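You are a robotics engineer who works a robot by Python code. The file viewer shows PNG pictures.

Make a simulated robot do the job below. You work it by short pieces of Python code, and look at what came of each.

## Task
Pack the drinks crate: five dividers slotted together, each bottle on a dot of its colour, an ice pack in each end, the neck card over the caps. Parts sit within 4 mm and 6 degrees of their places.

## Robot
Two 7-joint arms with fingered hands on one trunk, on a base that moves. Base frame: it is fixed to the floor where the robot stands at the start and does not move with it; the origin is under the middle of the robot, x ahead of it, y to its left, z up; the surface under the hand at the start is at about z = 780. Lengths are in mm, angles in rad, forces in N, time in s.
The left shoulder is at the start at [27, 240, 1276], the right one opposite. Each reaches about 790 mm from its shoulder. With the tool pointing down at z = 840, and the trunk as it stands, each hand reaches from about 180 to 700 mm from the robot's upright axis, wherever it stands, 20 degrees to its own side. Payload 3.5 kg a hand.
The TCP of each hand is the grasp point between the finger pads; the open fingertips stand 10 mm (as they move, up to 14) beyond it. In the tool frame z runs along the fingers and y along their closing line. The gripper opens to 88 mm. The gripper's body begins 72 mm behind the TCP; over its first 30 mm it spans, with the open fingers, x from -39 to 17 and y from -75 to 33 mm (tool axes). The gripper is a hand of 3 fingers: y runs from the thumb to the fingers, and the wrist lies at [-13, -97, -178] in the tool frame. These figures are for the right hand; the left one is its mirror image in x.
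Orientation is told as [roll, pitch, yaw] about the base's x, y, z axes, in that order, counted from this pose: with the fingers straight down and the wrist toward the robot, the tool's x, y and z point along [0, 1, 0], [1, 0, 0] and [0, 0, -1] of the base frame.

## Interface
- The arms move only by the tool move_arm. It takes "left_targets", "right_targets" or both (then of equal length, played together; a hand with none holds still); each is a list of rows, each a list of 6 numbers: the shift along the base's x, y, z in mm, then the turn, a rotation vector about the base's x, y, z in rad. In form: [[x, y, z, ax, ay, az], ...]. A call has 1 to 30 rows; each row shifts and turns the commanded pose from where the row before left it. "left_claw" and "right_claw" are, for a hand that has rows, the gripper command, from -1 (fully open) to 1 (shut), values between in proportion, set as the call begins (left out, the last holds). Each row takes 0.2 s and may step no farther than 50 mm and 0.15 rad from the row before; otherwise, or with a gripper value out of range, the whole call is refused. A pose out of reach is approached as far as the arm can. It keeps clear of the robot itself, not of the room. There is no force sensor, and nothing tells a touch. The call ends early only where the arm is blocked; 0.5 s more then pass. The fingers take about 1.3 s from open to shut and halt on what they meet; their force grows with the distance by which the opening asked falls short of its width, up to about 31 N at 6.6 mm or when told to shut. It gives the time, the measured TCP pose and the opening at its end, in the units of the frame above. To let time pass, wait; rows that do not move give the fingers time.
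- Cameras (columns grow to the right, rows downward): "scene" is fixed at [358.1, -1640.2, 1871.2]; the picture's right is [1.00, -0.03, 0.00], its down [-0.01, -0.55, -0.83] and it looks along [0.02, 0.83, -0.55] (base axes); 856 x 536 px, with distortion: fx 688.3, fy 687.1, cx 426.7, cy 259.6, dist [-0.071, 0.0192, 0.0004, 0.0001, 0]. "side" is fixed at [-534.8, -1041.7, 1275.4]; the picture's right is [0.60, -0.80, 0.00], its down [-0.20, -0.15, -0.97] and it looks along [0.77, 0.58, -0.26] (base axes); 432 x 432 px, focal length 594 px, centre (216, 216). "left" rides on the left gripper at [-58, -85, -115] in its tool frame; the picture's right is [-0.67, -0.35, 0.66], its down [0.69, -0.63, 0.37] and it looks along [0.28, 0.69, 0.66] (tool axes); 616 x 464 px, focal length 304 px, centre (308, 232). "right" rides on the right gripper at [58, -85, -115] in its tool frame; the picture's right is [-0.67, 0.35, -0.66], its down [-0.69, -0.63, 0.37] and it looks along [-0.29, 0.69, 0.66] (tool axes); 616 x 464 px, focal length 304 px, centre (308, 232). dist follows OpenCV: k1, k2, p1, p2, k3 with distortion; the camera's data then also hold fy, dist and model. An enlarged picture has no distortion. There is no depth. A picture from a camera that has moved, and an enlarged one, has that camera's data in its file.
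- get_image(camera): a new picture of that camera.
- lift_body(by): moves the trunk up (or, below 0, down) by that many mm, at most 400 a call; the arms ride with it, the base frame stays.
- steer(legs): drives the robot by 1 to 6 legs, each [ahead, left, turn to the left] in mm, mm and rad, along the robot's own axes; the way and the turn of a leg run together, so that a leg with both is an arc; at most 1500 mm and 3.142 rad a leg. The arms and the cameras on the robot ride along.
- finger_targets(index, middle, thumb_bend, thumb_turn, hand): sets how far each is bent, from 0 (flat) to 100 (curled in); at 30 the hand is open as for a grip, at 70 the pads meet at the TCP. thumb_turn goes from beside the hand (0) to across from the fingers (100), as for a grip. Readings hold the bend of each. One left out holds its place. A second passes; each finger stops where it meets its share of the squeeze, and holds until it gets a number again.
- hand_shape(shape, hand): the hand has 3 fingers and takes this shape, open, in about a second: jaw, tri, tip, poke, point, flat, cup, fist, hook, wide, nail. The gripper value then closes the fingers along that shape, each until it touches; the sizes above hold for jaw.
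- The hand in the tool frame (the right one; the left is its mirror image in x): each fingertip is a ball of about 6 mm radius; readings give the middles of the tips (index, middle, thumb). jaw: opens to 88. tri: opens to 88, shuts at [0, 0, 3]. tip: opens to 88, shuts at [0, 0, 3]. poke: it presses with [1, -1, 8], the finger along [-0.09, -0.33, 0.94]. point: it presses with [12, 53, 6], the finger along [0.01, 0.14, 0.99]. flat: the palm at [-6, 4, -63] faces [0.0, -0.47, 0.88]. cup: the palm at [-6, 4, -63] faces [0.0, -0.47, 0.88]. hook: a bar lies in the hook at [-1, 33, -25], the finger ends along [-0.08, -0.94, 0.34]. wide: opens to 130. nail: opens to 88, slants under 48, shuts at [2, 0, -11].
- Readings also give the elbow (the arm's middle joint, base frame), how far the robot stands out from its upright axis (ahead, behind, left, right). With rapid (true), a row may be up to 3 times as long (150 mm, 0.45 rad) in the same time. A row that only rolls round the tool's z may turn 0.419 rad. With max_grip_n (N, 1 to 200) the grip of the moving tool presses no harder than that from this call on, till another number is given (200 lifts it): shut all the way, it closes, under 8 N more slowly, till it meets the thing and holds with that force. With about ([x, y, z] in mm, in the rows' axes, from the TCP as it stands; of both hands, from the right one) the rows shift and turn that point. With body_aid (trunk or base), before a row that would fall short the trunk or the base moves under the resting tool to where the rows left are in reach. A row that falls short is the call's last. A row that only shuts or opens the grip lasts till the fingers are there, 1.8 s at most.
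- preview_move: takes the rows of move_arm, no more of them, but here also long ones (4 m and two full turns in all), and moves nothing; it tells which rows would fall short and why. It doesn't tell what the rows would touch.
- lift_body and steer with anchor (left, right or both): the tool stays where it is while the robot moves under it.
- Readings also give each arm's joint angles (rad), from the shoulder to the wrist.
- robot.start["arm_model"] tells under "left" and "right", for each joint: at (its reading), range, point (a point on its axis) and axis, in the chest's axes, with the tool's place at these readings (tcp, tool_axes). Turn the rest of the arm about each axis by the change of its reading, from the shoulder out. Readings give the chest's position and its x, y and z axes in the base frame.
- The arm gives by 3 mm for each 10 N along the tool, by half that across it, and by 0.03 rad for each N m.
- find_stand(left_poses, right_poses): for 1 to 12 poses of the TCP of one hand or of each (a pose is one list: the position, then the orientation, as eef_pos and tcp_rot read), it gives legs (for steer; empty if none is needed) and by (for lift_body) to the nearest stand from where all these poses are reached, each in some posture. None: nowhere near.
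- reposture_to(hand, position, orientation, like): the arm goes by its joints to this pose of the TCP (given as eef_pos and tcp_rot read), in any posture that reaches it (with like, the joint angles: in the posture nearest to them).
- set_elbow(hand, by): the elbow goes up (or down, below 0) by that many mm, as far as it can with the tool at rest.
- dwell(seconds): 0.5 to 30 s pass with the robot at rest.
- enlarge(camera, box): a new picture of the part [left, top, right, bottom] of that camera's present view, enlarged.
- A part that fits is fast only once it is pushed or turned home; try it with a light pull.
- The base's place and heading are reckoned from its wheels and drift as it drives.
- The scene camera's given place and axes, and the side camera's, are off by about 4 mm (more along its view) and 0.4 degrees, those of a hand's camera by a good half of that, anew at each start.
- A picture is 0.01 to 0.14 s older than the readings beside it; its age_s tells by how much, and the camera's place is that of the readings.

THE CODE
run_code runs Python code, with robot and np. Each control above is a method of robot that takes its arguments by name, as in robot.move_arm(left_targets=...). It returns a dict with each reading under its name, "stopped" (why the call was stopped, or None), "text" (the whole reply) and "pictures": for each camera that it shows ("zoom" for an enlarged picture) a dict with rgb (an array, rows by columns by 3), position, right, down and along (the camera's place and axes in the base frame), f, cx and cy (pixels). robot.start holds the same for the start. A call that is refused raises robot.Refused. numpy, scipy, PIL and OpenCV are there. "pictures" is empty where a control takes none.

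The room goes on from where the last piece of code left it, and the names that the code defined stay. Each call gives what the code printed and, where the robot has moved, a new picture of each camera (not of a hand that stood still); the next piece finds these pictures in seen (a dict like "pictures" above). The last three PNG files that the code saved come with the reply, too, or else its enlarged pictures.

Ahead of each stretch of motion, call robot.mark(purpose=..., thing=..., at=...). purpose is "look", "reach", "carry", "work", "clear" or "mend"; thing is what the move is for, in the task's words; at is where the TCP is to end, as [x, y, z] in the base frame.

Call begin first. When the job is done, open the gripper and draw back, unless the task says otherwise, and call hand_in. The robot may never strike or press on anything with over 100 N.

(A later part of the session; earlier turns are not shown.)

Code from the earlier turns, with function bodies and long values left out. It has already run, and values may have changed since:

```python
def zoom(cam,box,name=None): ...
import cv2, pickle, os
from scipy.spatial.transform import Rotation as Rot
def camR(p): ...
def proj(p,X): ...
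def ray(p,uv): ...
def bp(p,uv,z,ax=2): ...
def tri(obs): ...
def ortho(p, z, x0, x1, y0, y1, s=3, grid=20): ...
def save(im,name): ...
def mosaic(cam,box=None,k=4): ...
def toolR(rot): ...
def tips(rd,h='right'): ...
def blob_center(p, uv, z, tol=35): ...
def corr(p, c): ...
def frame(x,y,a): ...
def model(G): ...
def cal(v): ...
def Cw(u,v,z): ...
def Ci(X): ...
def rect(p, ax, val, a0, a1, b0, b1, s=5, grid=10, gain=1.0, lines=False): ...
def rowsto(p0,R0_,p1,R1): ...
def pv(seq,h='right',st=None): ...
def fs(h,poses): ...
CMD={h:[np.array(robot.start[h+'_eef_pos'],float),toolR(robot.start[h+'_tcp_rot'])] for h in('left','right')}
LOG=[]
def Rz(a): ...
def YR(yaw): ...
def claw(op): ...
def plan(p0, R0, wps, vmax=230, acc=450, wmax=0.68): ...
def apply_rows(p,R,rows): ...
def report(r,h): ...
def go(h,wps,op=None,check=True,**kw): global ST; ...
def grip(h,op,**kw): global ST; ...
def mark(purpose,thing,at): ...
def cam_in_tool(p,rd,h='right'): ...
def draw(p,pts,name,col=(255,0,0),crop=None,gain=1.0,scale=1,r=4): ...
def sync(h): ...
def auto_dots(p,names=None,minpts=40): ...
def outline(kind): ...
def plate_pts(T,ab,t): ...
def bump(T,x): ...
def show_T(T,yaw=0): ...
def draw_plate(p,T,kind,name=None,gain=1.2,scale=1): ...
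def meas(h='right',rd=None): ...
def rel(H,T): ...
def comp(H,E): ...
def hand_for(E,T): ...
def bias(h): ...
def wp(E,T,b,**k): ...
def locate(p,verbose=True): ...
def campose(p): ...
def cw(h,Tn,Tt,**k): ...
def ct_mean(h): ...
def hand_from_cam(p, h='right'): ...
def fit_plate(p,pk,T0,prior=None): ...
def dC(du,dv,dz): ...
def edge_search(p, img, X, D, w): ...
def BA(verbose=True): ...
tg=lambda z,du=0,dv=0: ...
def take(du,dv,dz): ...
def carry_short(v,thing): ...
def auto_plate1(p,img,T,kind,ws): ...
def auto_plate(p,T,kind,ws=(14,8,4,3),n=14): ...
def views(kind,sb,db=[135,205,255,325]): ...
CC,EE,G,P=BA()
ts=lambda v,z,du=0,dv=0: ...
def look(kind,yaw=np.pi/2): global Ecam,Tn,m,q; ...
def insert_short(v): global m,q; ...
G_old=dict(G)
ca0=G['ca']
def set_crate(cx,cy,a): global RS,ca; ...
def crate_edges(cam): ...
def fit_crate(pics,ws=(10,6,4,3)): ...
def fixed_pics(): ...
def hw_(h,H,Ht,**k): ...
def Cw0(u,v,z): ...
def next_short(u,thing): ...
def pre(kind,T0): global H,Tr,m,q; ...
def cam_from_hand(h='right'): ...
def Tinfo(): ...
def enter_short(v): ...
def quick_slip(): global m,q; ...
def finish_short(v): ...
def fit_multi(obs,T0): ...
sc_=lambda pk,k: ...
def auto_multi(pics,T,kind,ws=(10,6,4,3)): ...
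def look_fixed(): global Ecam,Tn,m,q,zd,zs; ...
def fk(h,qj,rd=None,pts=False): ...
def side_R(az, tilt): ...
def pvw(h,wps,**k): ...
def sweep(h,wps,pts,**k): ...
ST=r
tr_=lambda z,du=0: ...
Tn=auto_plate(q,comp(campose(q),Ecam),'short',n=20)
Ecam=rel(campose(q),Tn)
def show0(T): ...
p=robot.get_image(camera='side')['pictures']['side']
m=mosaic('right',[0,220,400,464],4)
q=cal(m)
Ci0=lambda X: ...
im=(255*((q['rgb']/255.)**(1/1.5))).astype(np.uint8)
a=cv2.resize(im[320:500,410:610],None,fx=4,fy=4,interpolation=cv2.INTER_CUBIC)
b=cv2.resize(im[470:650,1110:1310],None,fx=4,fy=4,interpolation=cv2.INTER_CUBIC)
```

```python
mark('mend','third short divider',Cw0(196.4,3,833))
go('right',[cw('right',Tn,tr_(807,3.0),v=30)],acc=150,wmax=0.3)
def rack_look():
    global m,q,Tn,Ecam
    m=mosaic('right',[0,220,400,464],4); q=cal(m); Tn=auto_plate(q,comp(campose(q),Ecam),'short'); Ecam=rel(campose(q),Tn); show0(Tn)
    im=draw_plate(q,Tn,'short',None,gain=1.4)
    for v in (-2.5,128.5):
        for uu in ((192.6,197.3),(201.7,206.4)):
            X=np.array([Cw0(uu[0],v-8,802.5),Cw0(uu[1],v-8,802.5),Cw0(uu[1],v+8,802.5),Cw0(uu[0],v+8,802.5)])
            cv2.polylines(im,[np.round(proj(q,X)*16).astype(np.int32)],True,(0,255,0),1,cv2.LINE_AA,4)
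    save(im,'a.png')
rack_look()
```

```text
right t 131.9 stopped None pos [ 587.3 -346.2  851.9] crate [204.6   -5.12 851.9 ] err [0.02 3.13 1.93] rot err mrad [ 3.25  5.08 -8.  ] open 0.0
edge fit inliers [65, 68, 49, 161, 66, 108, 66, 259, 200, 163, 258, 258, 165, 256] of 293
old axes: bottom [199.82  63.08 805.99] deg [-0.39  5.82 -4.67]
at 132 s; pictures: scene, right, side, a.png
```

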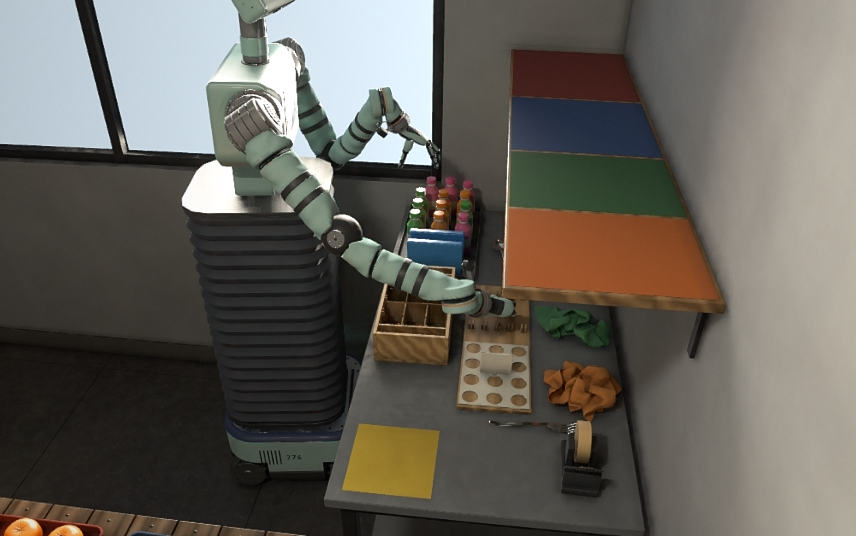

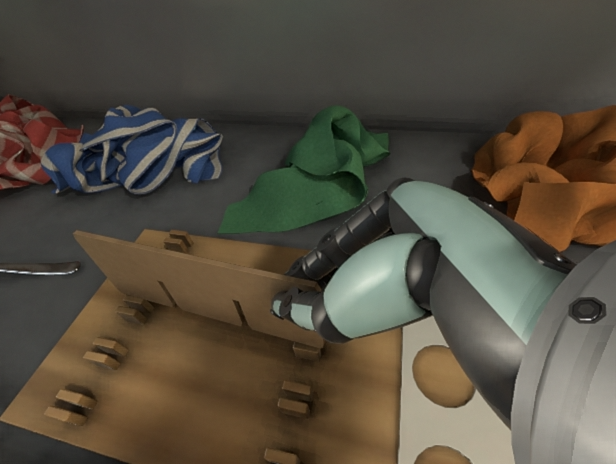

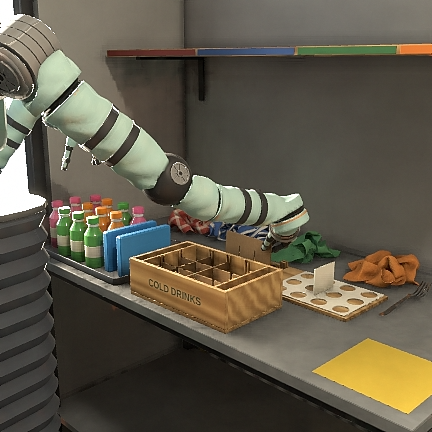

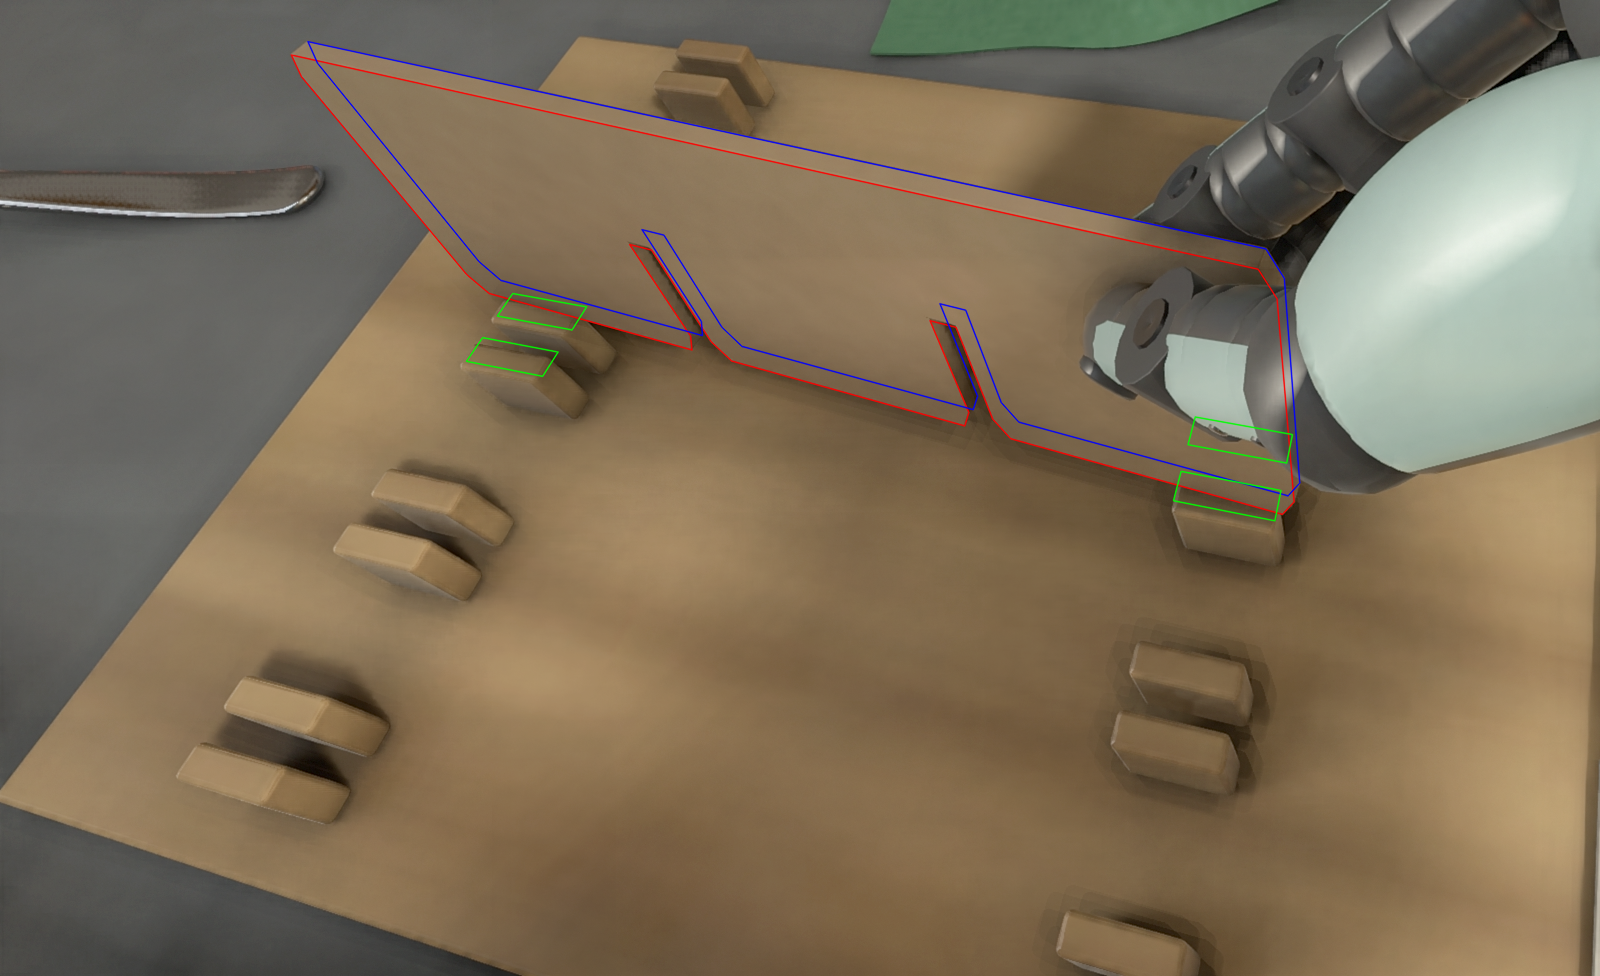

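```python
for l in LOG[-5:]:
    print(l['time'],l['right_fingertips'],l['right_opening'],{k:v for k,v in l.items() if 'bend' in k or 'finger' in k and 'tips' not in k})
print(ST['text'])
E_now=rel(hand_from_cam(q),Tn); print(E_now)
for pts in ([(476,344),(553,357),(541,379),(461,366)],[(386,469),(472,486),(459,509),(372,493)],[(349,523),(434,540),(419,565),(333,548)],[(1137,642),(1245,663),(1240,693),(1130,672)],[(1118,712),(1230,735),(1223,766),(1111,744)]):
    print(np.round([Ci0(bp(q,x,802)) for x in pts],1).tolist())
```

```text
109.0 [[3.8, -2.8, -1.5], [-9.4, -4.1, -4.5], [-1.0, 9.1, -6.7]] 7.1 {'left_bend': [30.0, 30.0, 30.0, 97.0], 'right_bend': [75.0, 76.0, 78.0, 100.0]}
122.1 [[4.8, 14.4, 3.7], [-9.4, 13.8, 3.6], [0.3, -14.0, 0.9]] 16.2 {'left_bend': [30.0, 30.0, 30.0, 97.0], 'right_bend': [63.0, 63.0, 62.0, 100.0]}
123.4 [[5.5, 1.7, 3.5], [-9.1, 4.7, 1.9], [0.4, -9.1, 3.8]] 0.0 {'left_bend': [30.0, 30.0, 30.0, 97.0], 'right_bend': [70.0, 71.0, 69.0, 100.0]}
127.7 [[5.9, 2.3, 2.8], [-9.1, 4.7, 1.9], [0.0, -8.0, 1.7]] 0.0 {'left_bend': [30.0, 30.0, 30.0, 97.0], 'right_bend': [70.0, 71.0, 69.0, 100.0]}
131.9 [[4.7, 2.3, 3.0], [-9.6, 4.2, 2.5], [1.5, -6.8, 2.1]] 0.0 {'left_bend': [30.0, 30.0, 30.0, 97.0], 'right_bend': [69.0, 71.0, 69.0, 100.0]}
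time: 131.9
left_eef_pos: [398.2, 69.2, 1029.7]
left_tcp_rot: [0.002, 0.002, 0.001]
left_opening: 87.5
left_shape: jaw
left_bend: [30.0, 30.0, 30.0, 97.0]
left_fingertips: [[-5.0, 49.0, 2.6], [9.0, 50.5, 2.8], [0.3, -50.7, 0.8]]
left_joint angles: [0.374, -0.051, -0.44, 2.185, 0.74, -2.498, 1.405]
left_elbow: [142.3, 203.0, 998.1]
right_eef_pos: [587.3, -346.2, 851.9]
right_tcp_rot: [0.831, 0.144, -0.259]
right_opening: 0.0
right_shape: jaw
right_bend: [69.0, 71.0, 69.0, 100.0]
right_fingertips: [[4.7, 2.3, 3.0], [-9.6, 4.2, 2.5], [1.5, -6.8, 2.1]]
right_joint angles: [0.623, 0.485, 0.14, 0.611, 1.583, -1.054, 0.112]
right_elbow: [217.4, -364.0, 1076.9]
right joints allow a turn about the tool's z of: [1.047, -0.175]
trunk travel left (down, up): [-350.0, 105.0]
robot x, y, heading: [0.5, -1.1, 0.0]
stands out: [622.0, 230.0, 300.0, 521.0]
chest position: [-18.3, -1.9, 1276.4]
chest axes: [[0.9995, 0.0, -0.0324], [0.0, 1.0, 0.0012], [0.0324, -0.0012, 0.9995]]
[array([ 7.  , -2.47, 77.2 ]), array([[ 0.06,  0.66,  0.75],
       [ 1.  , -0.04, -0.04],
       [-0.  ,  0.75, -0.66]])]
[[196.0, 137.2, 802.0], [196.4, 121.1, 802.0], [192.2, 120.8, 802.0], [191.7, 137.2, 802.0]]
[[172.5, 138.1, 802.0], [172.9, 121.0, 802.0], [169.1, 120.7, 802.0], [168.5, 137.7, 802.0]]
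[[163.4, 138.1, 802.0], [163.8, 121.6, 802.0], [159.9, 121.5, 802.0], [159.4, 137.9, 802.0]]
[[172.0, 5.5, 802.0], [172.4, -10.4, 802.0], [168.5, -10.6, 802.0], [168.0, 5.4, 802.0]]
[[162.7, 5.6, 802.0], [163.1, -10.4, 802.0], [159.3, -10.3, 802.0], [158.7, 5.4, 802.0]]
at 132 s; pictures: none, as the robot has not moved
```

```python
def tr2(z,du,tilt=0,yaw=0): return [Cw0(196.4+du,63,z),Rz(ca0+np.radians(yaw))@Rot.from_euler('y',tilt,degrees=True).as_matrix()]
go('right',[cw('right',Tn,tr2(805,2.0,3.0,-0.25),v=30)],acc=120,wmax=0.2)
rack_look()
```

```text
right t 136.3 stopped None pos [ 589.8 -345.2  851.9] crate [206.96  -3.83 851.9 ] err [1.04 4.49 3.31] rot err mrad [ 4.31  5.6  -4.44] open 0.0
edge fit inliers [252, 252, 178, 253, 165, 252, 254, 162, 206, 172, 252, 251, 168, 252] of 293
old axes: bottom [198.61  64.62 804.5 ] deg [-0.04  2.91  0.16]
at 136 s; pictures: scene, right, side, a.png
```

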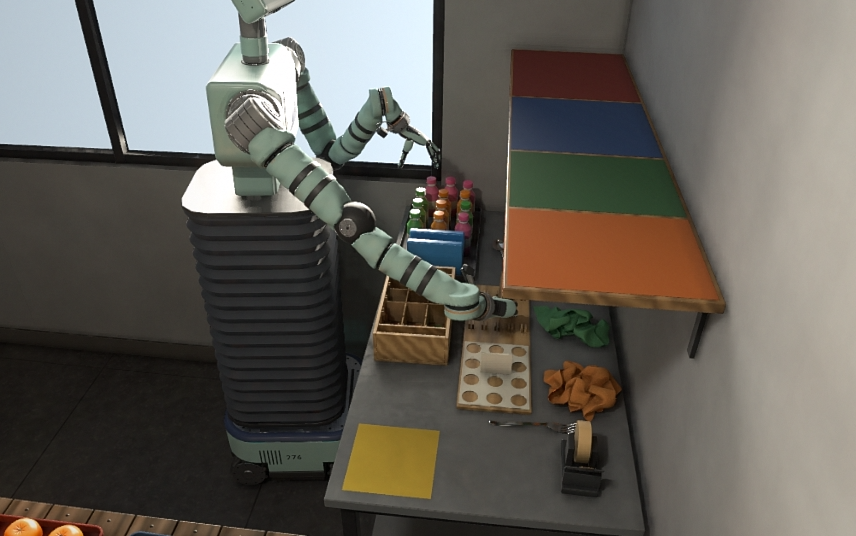

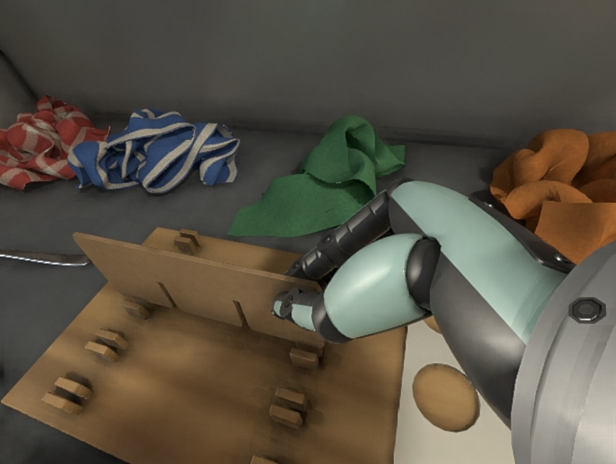

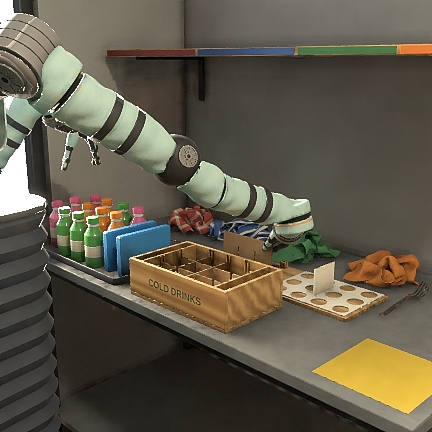

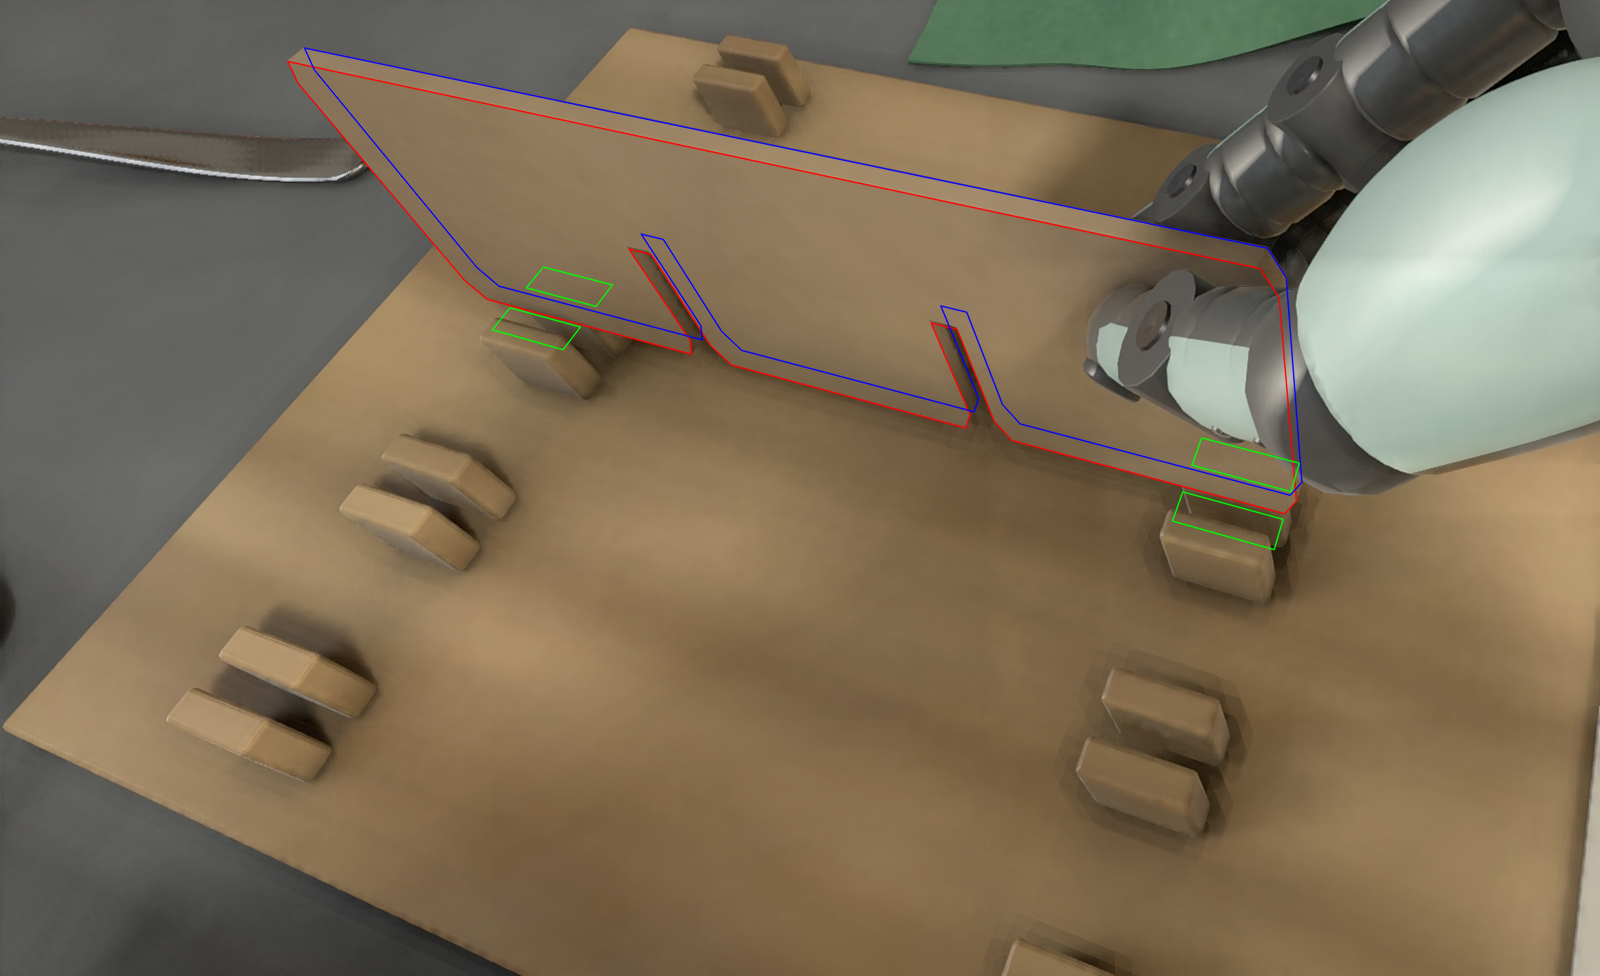

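```python
im=(255*((q['rgb']/255.)**(1/1.6))).astype(np.uint8)
a=cv2.resize(im[260:420,460:660],None,fx=4,fy=4,interpolation=cv2.INTER_CUBIC); b=cv2.resize(im[460:620,1130:1330],None,fx=4,fy=4,interpolation=cv2.INTER_CUBIC)
save(np.hstack([a,b]),'a.png')
for pts in ([(497,316),(566,334),(549,357),(480,339)],[(1169,509),(1271,535),(1262,566),(1160,539)],[(402,433),(472,455),(453,480),(382,458)],[(359,485),(433,507),(414,533),(339,510)],[(1115,669),(1221,701),(1209,732),(1102,699)],[(1088,738),(1198,772),(1187,805),(1076,770)]):
    print(np.round([Ci0(bp(q,x,802)) for x in pts],1).tolist())
print(Ci0(plate_pts(Tn,[(65,0),(-65,0)],0)))
```

```text
[[195.3, 138.0, 802.0], [195.5, 122.5, 802.0], [190.8, 122.3, 802.0], [190.5, 137.7, 802.0]]
[[194.3, 6.7, 802.0], [194.7, -9.4, 802.0], [190.0, -9.4, 802.0], [189.7, 6.4, 802.0]]
[[171.9, 137.9, 802.0], [171.9, 122.7, 802.0], [167.5, 122.6, 802.0], [167.3, 137.8, 802.0]]
[[162.4, 138.0, 802.0], [162.8, 122.5, 802.0], [158.5, 122.4, 802.0], [158.1, 137.9, 802.0]]
[[170.8, 6.3, 802.0], [171.1, -9.2, 802.0], [167.0, -8.9, 802.0], [166.8, 6.6, 802.0]]
[[161.7, 6.7, 802.0], [162.1, -9.0, 802.0], [158.1, -8.8, 802.0], [157.7, 6.8, 802.0]]
[[198.42 129.62 804.46]
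 [198.8   -0.38 804.54]]
at 136 s; pictures: a.png
```

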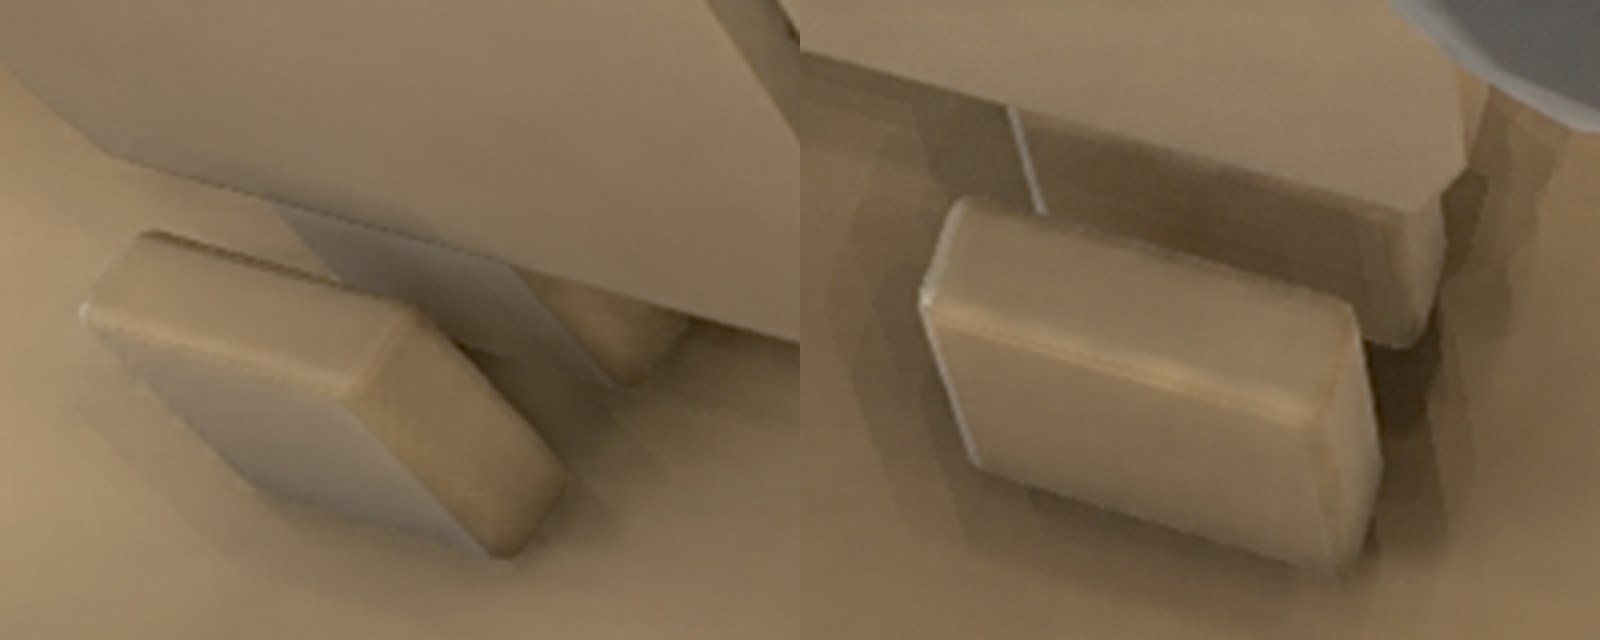

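```python
go('right',[cw('right',Tn,tr2(804.0,0.55,2.9,-0.35),v=10,r=0.3),cw('right',Tn,tr2(799.0,0.55,2.9,-0.35),v=10)],acc=80,wmax=0.1)
rack_look()
im=(255*((q['rgb']/255.)**(1/1.6))).astype(np.uint8)
a=cv2.resize(im[240:400,450:650],None,fx=4,fy=4,interpolation=cv2.INTER_CUBIC); b=cv2.resize(im[440:600,1130:1330],None,fx=4,fy=4,interpolation=cv2.INTER_CUBIC)
save(np.hstack([a,b]),'b.png')
```

```text
right t 139.1 stopped None pos [ 588.4 -345.4  849.7] crate [205.59  -4.19 849.7 ] err [2.13 5.65 6.65] rot err mrad [ 5.84 -4.69 -7.77] open 0.0
edge fit inliers [258, 258, 257, 255, 258, 258, 256, 160, 209, 207, 258, 257, 155, 258] of 293
old axes: bottom [196.84  64.3  805.12] deg [0.03 3.52 1.38]
at 139 s; pictures: scene, side, a.png, b.png
```

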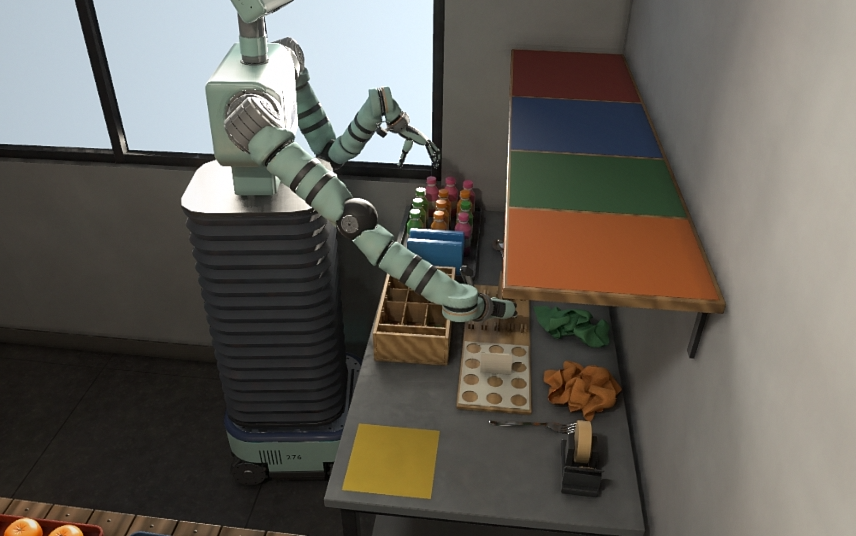

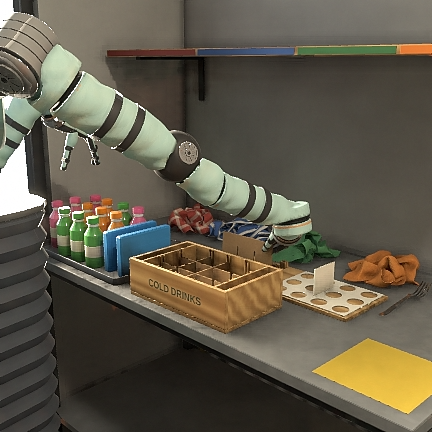

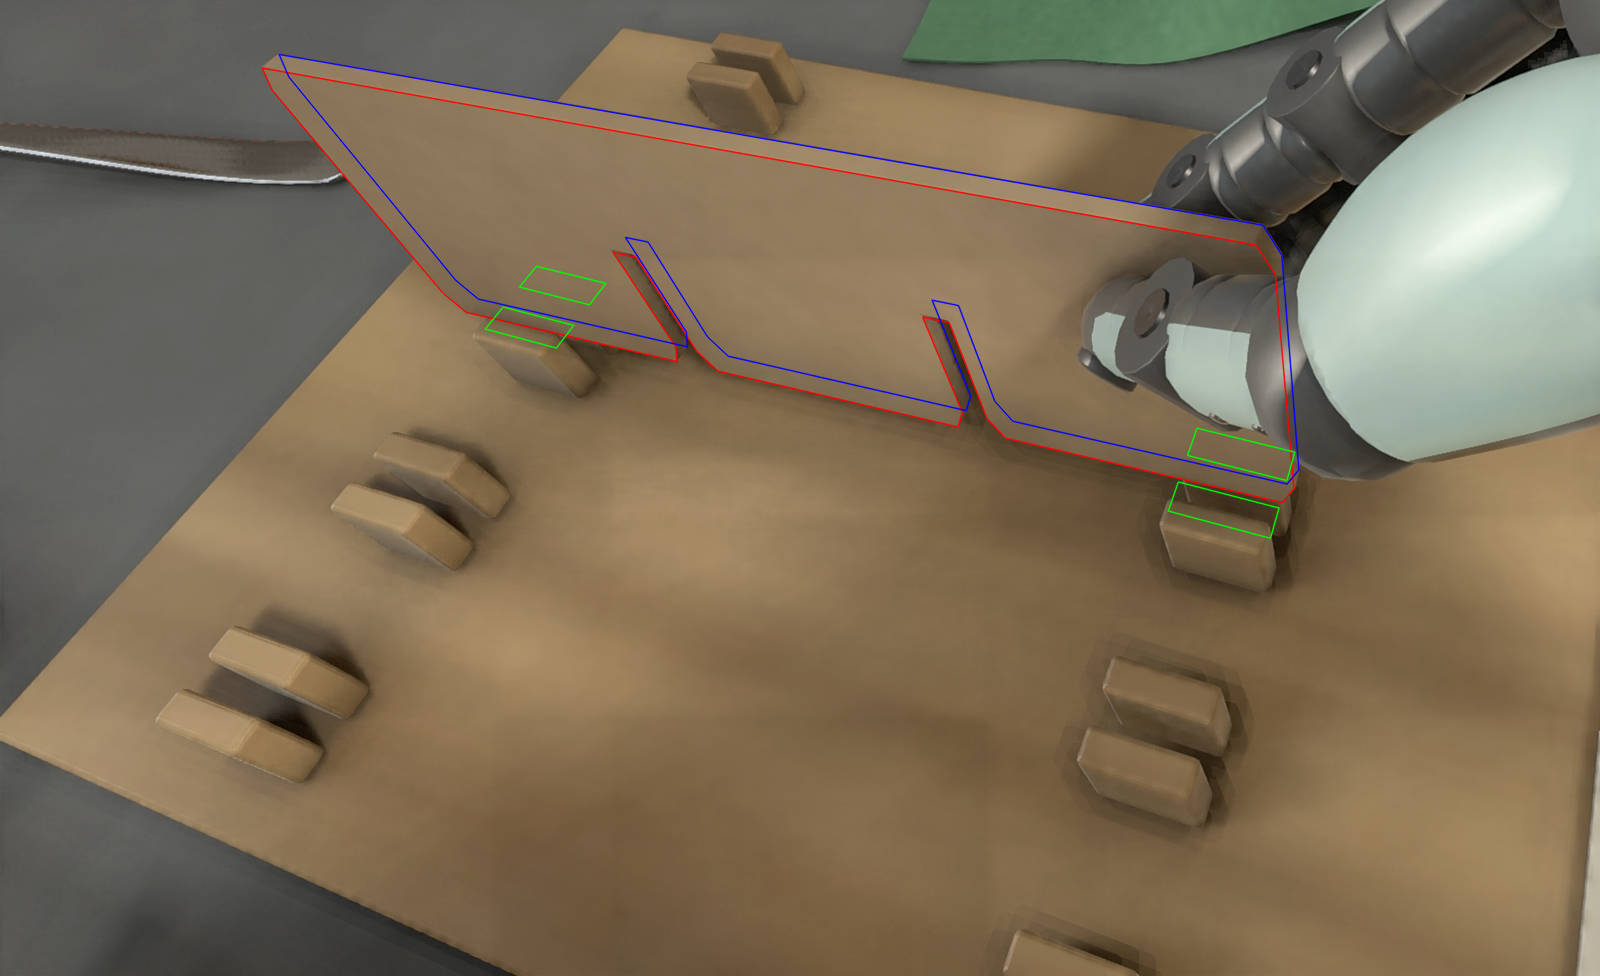

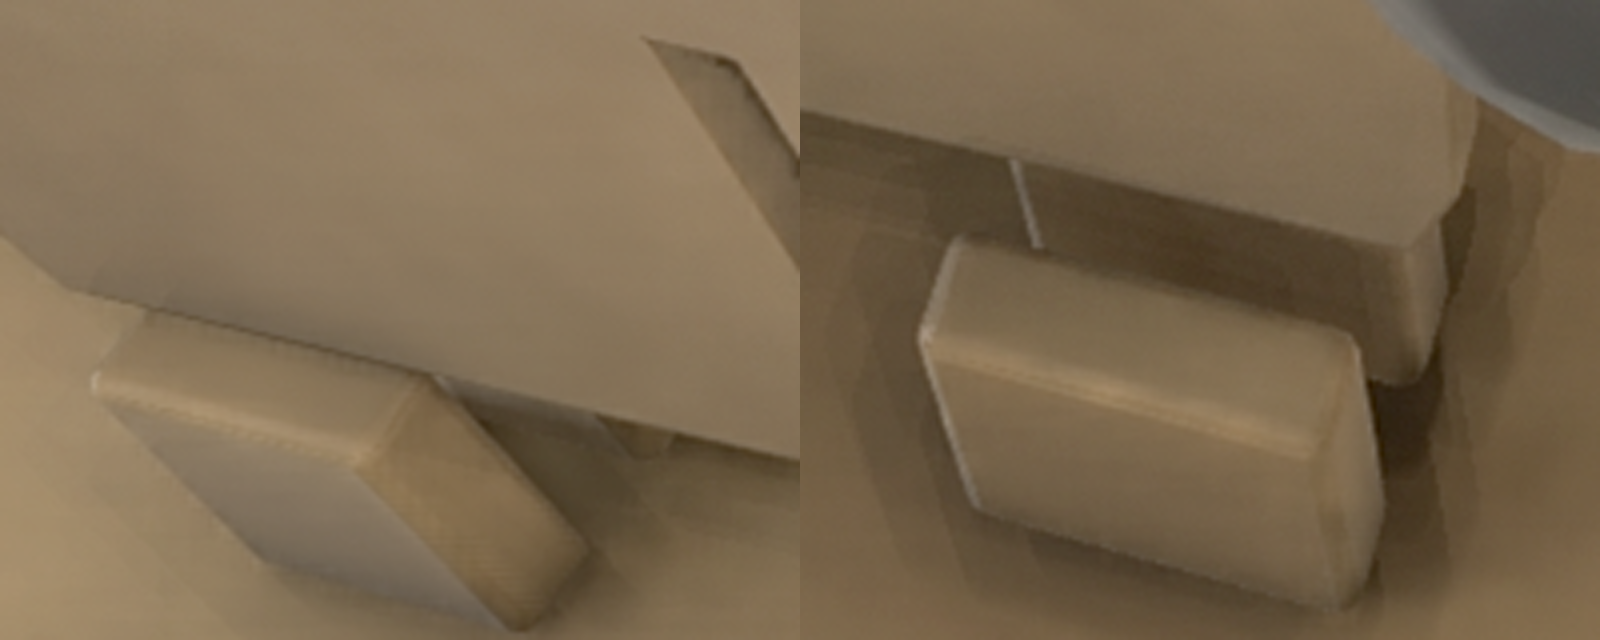

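```python
for pts in ([(487,316),(559,333),(541,357),(472,335)],[(1169,498),(1269,522),(1259,552),(1160,526)],[(394,432),(465,453),(446,478),(374,456)],[(351,484),(425,505),(406,531),(331,508)],[(1115,656),(1222,686),(1211,717),(1103,687)],[(1089,727),(1200,759),(1189,792),(1077,758)]):
    print(np.round([Ci0(bp(q,x,804.3)) for x in pts],1).tolist())
d=Rz(ca0)@np.array([-0.7,0,0]); p0=CMD['right'][0]
go('right',[dict(p=p0+[0,0,6],v=15,r=1),dict(p=p0+d+[0,0,7],v=10)],acc=100)
rack_look()
```

```text
[[194.2, 136.2, 804.3], [194.5, 120.3, 804.3], [189.7, 120.2, 804.3], [190.2, 136.1, 804.3]]
[[193.8, 5.5, 804.3], [194.1, -10.1, 804.3], [189.5, -9.9, 804.3], [189.4, 5.4, 804.3]]
[[171.3, 135.8, 804.3], [171.4, 120.6, 804.3], [167.0, 120.6, 804.3], [166.9, 135.8, 804.3]]
[[162.0, 135.8, 804.3], [162.4, 120.6, 804.3], [158.1, 120.5, 804.3], [157.9, 135.9, 804.3]]
[[170.7, 5.3, 804.3], [171.0, -10.1, 804.3], [167.0, -9.8, 804.3], [166.6, 5.5, 804.3]]
[[161.5, 5.5, 804.3], [161.9, -9.9, 804.3], [158.0, -9.8, 804.3], [157.6, 5.7, 804.3]]
right t 140.1 stopped None pos [ 584.1 -345.4  850.1] crate [201.32  -4.71 850.1 ] err [-1.48  5.56  0.05] rot err mrad [ 4.01  1.76 -5.52] open 0.0
edge fit inliers [187, 145, 162, 255, 172, 195, 255, 170, 210, 197, 255, 255, 160, 255] of 293
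old axes: bottom [197.09  62.58 803.83] deg [-0.76  2.92 -0.26]
at 140 s; pictures: scene, right, side, a.png
```

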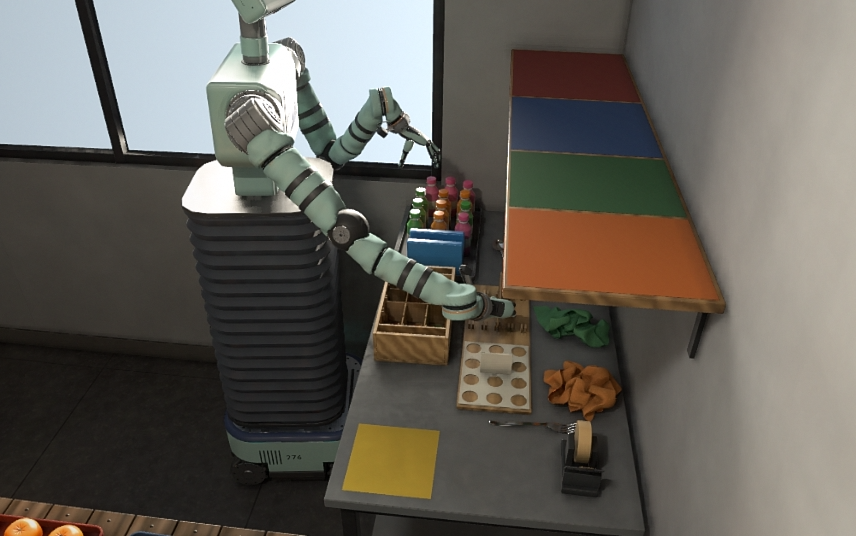

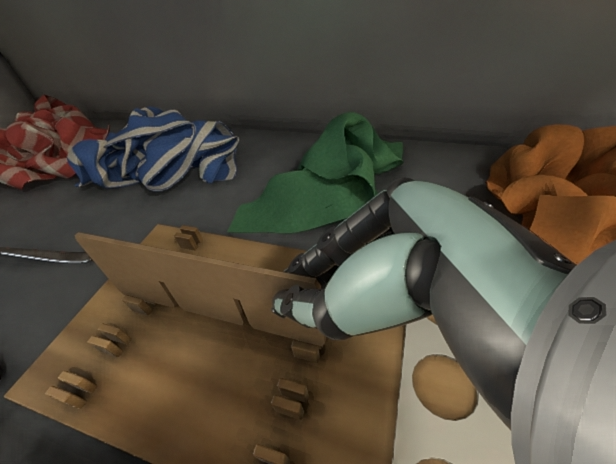

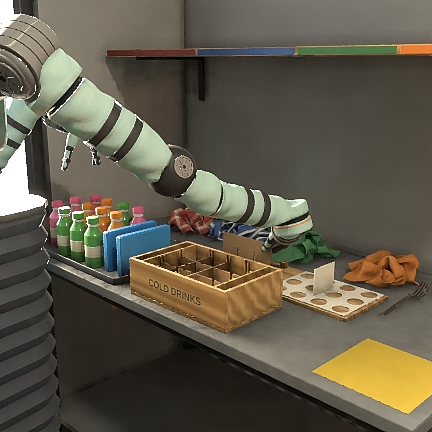

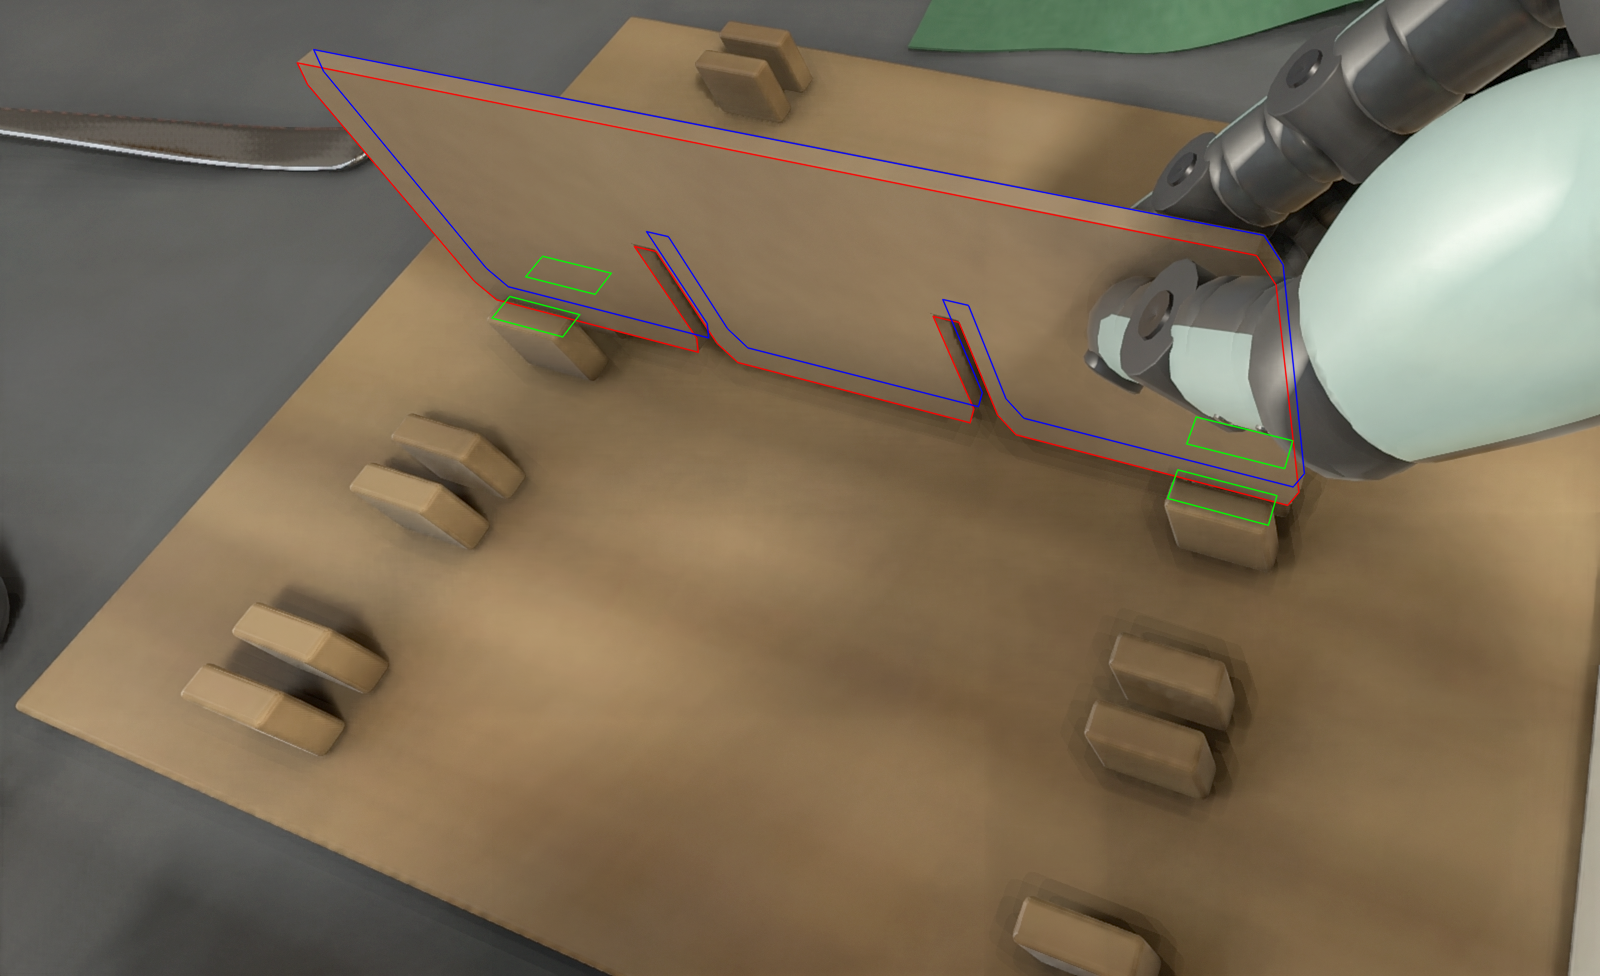

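```python
im=(255*((q['rgb']/255.)**(1/1.6))).astype(np.uint8)
a=cv2.resize(im[240:400,450:650],None,fx=4,fy=4,interpolation=cv2.INTER_CUBIC); b=cv2.resize(im[440:600,1130:1330],None,fx=4,fy=4,interpolation=cv2.INTER_CUBIC)
save(np.hstack([a,b]),'b.png')
for pts in ([(412,413),(483,433),(463,457),(391,436)],[(369,463),(442,483),(423,509),(349,487)],[(1121,634),(1226,662),(1215,693),(1109,663)],[(1097,701),(1205,732),(1194,766),(1085,733)]):
    print(np.round([Ci0(bp(q,x,803.0)) for x in pts],1).tolist())
print(Ci0(plate_pts(Tn,[(65,0),(-65,0)],0)))
```

```text
[[173.1, 136.3, 803.0], [173.3, 121.0, 803.0], [168.8, 121.3, 803.0], [168.6, 136.7, 803.0]]
[[163.7, 136.7, 803.0], [164.2, 121.5, 803.0], [159.7, 121.3, 803.0], [159.4, 136.8, 803.0]]
[[172.1, 5.2, 803.0], [172.5, -10.3, 803.0], [168.4, -10.0, 803.0], [168.0, 5.4, 803.0]]
[[163.1, 5.3, 803.0], [163.5, -10.2, 803.0], [159.3, -10.0, 803.0], [158.9, 5.4, 803.0]]
[[197.36 127.57 802.96]
 [196.82  -2.42 804.7 ]]
at 140 s; pictures: b.png
```

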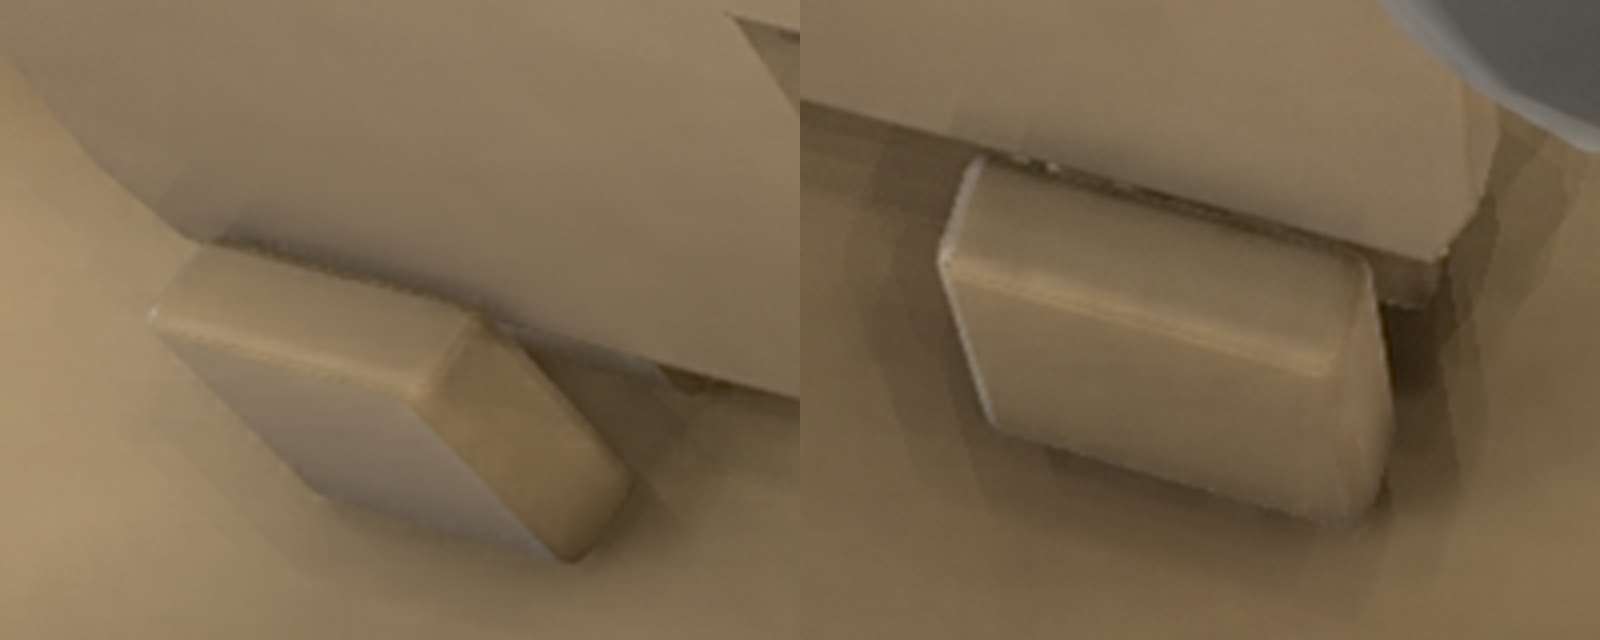

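```python
d=Rz(ca0)@np.array([0.25,0,0]); p0=CMD['right'][0]
go('right',[dict(p=p0+d+[0,0,-5],v=12)],acc=100)
rack_look()
```

```text
right t 140.9 stopped None pos [ 584.3 -346.1  849.3] crate [201.61  -5.38 849.3 ] err [-1.52  4.89  4.25] rot err mrad [ 2.84  0.96 -5.43] open 0.4
edge fit inliers [149, 248, 157, 149, 250, 152, 249, 176, 208, 181, 248, 250, 172, 249] of 293
old axes: bottom [195.33  62.81 804.39] deg [-0.27  5.74 -0.97]
at 141 s; pictures: scene, side, a.png
```

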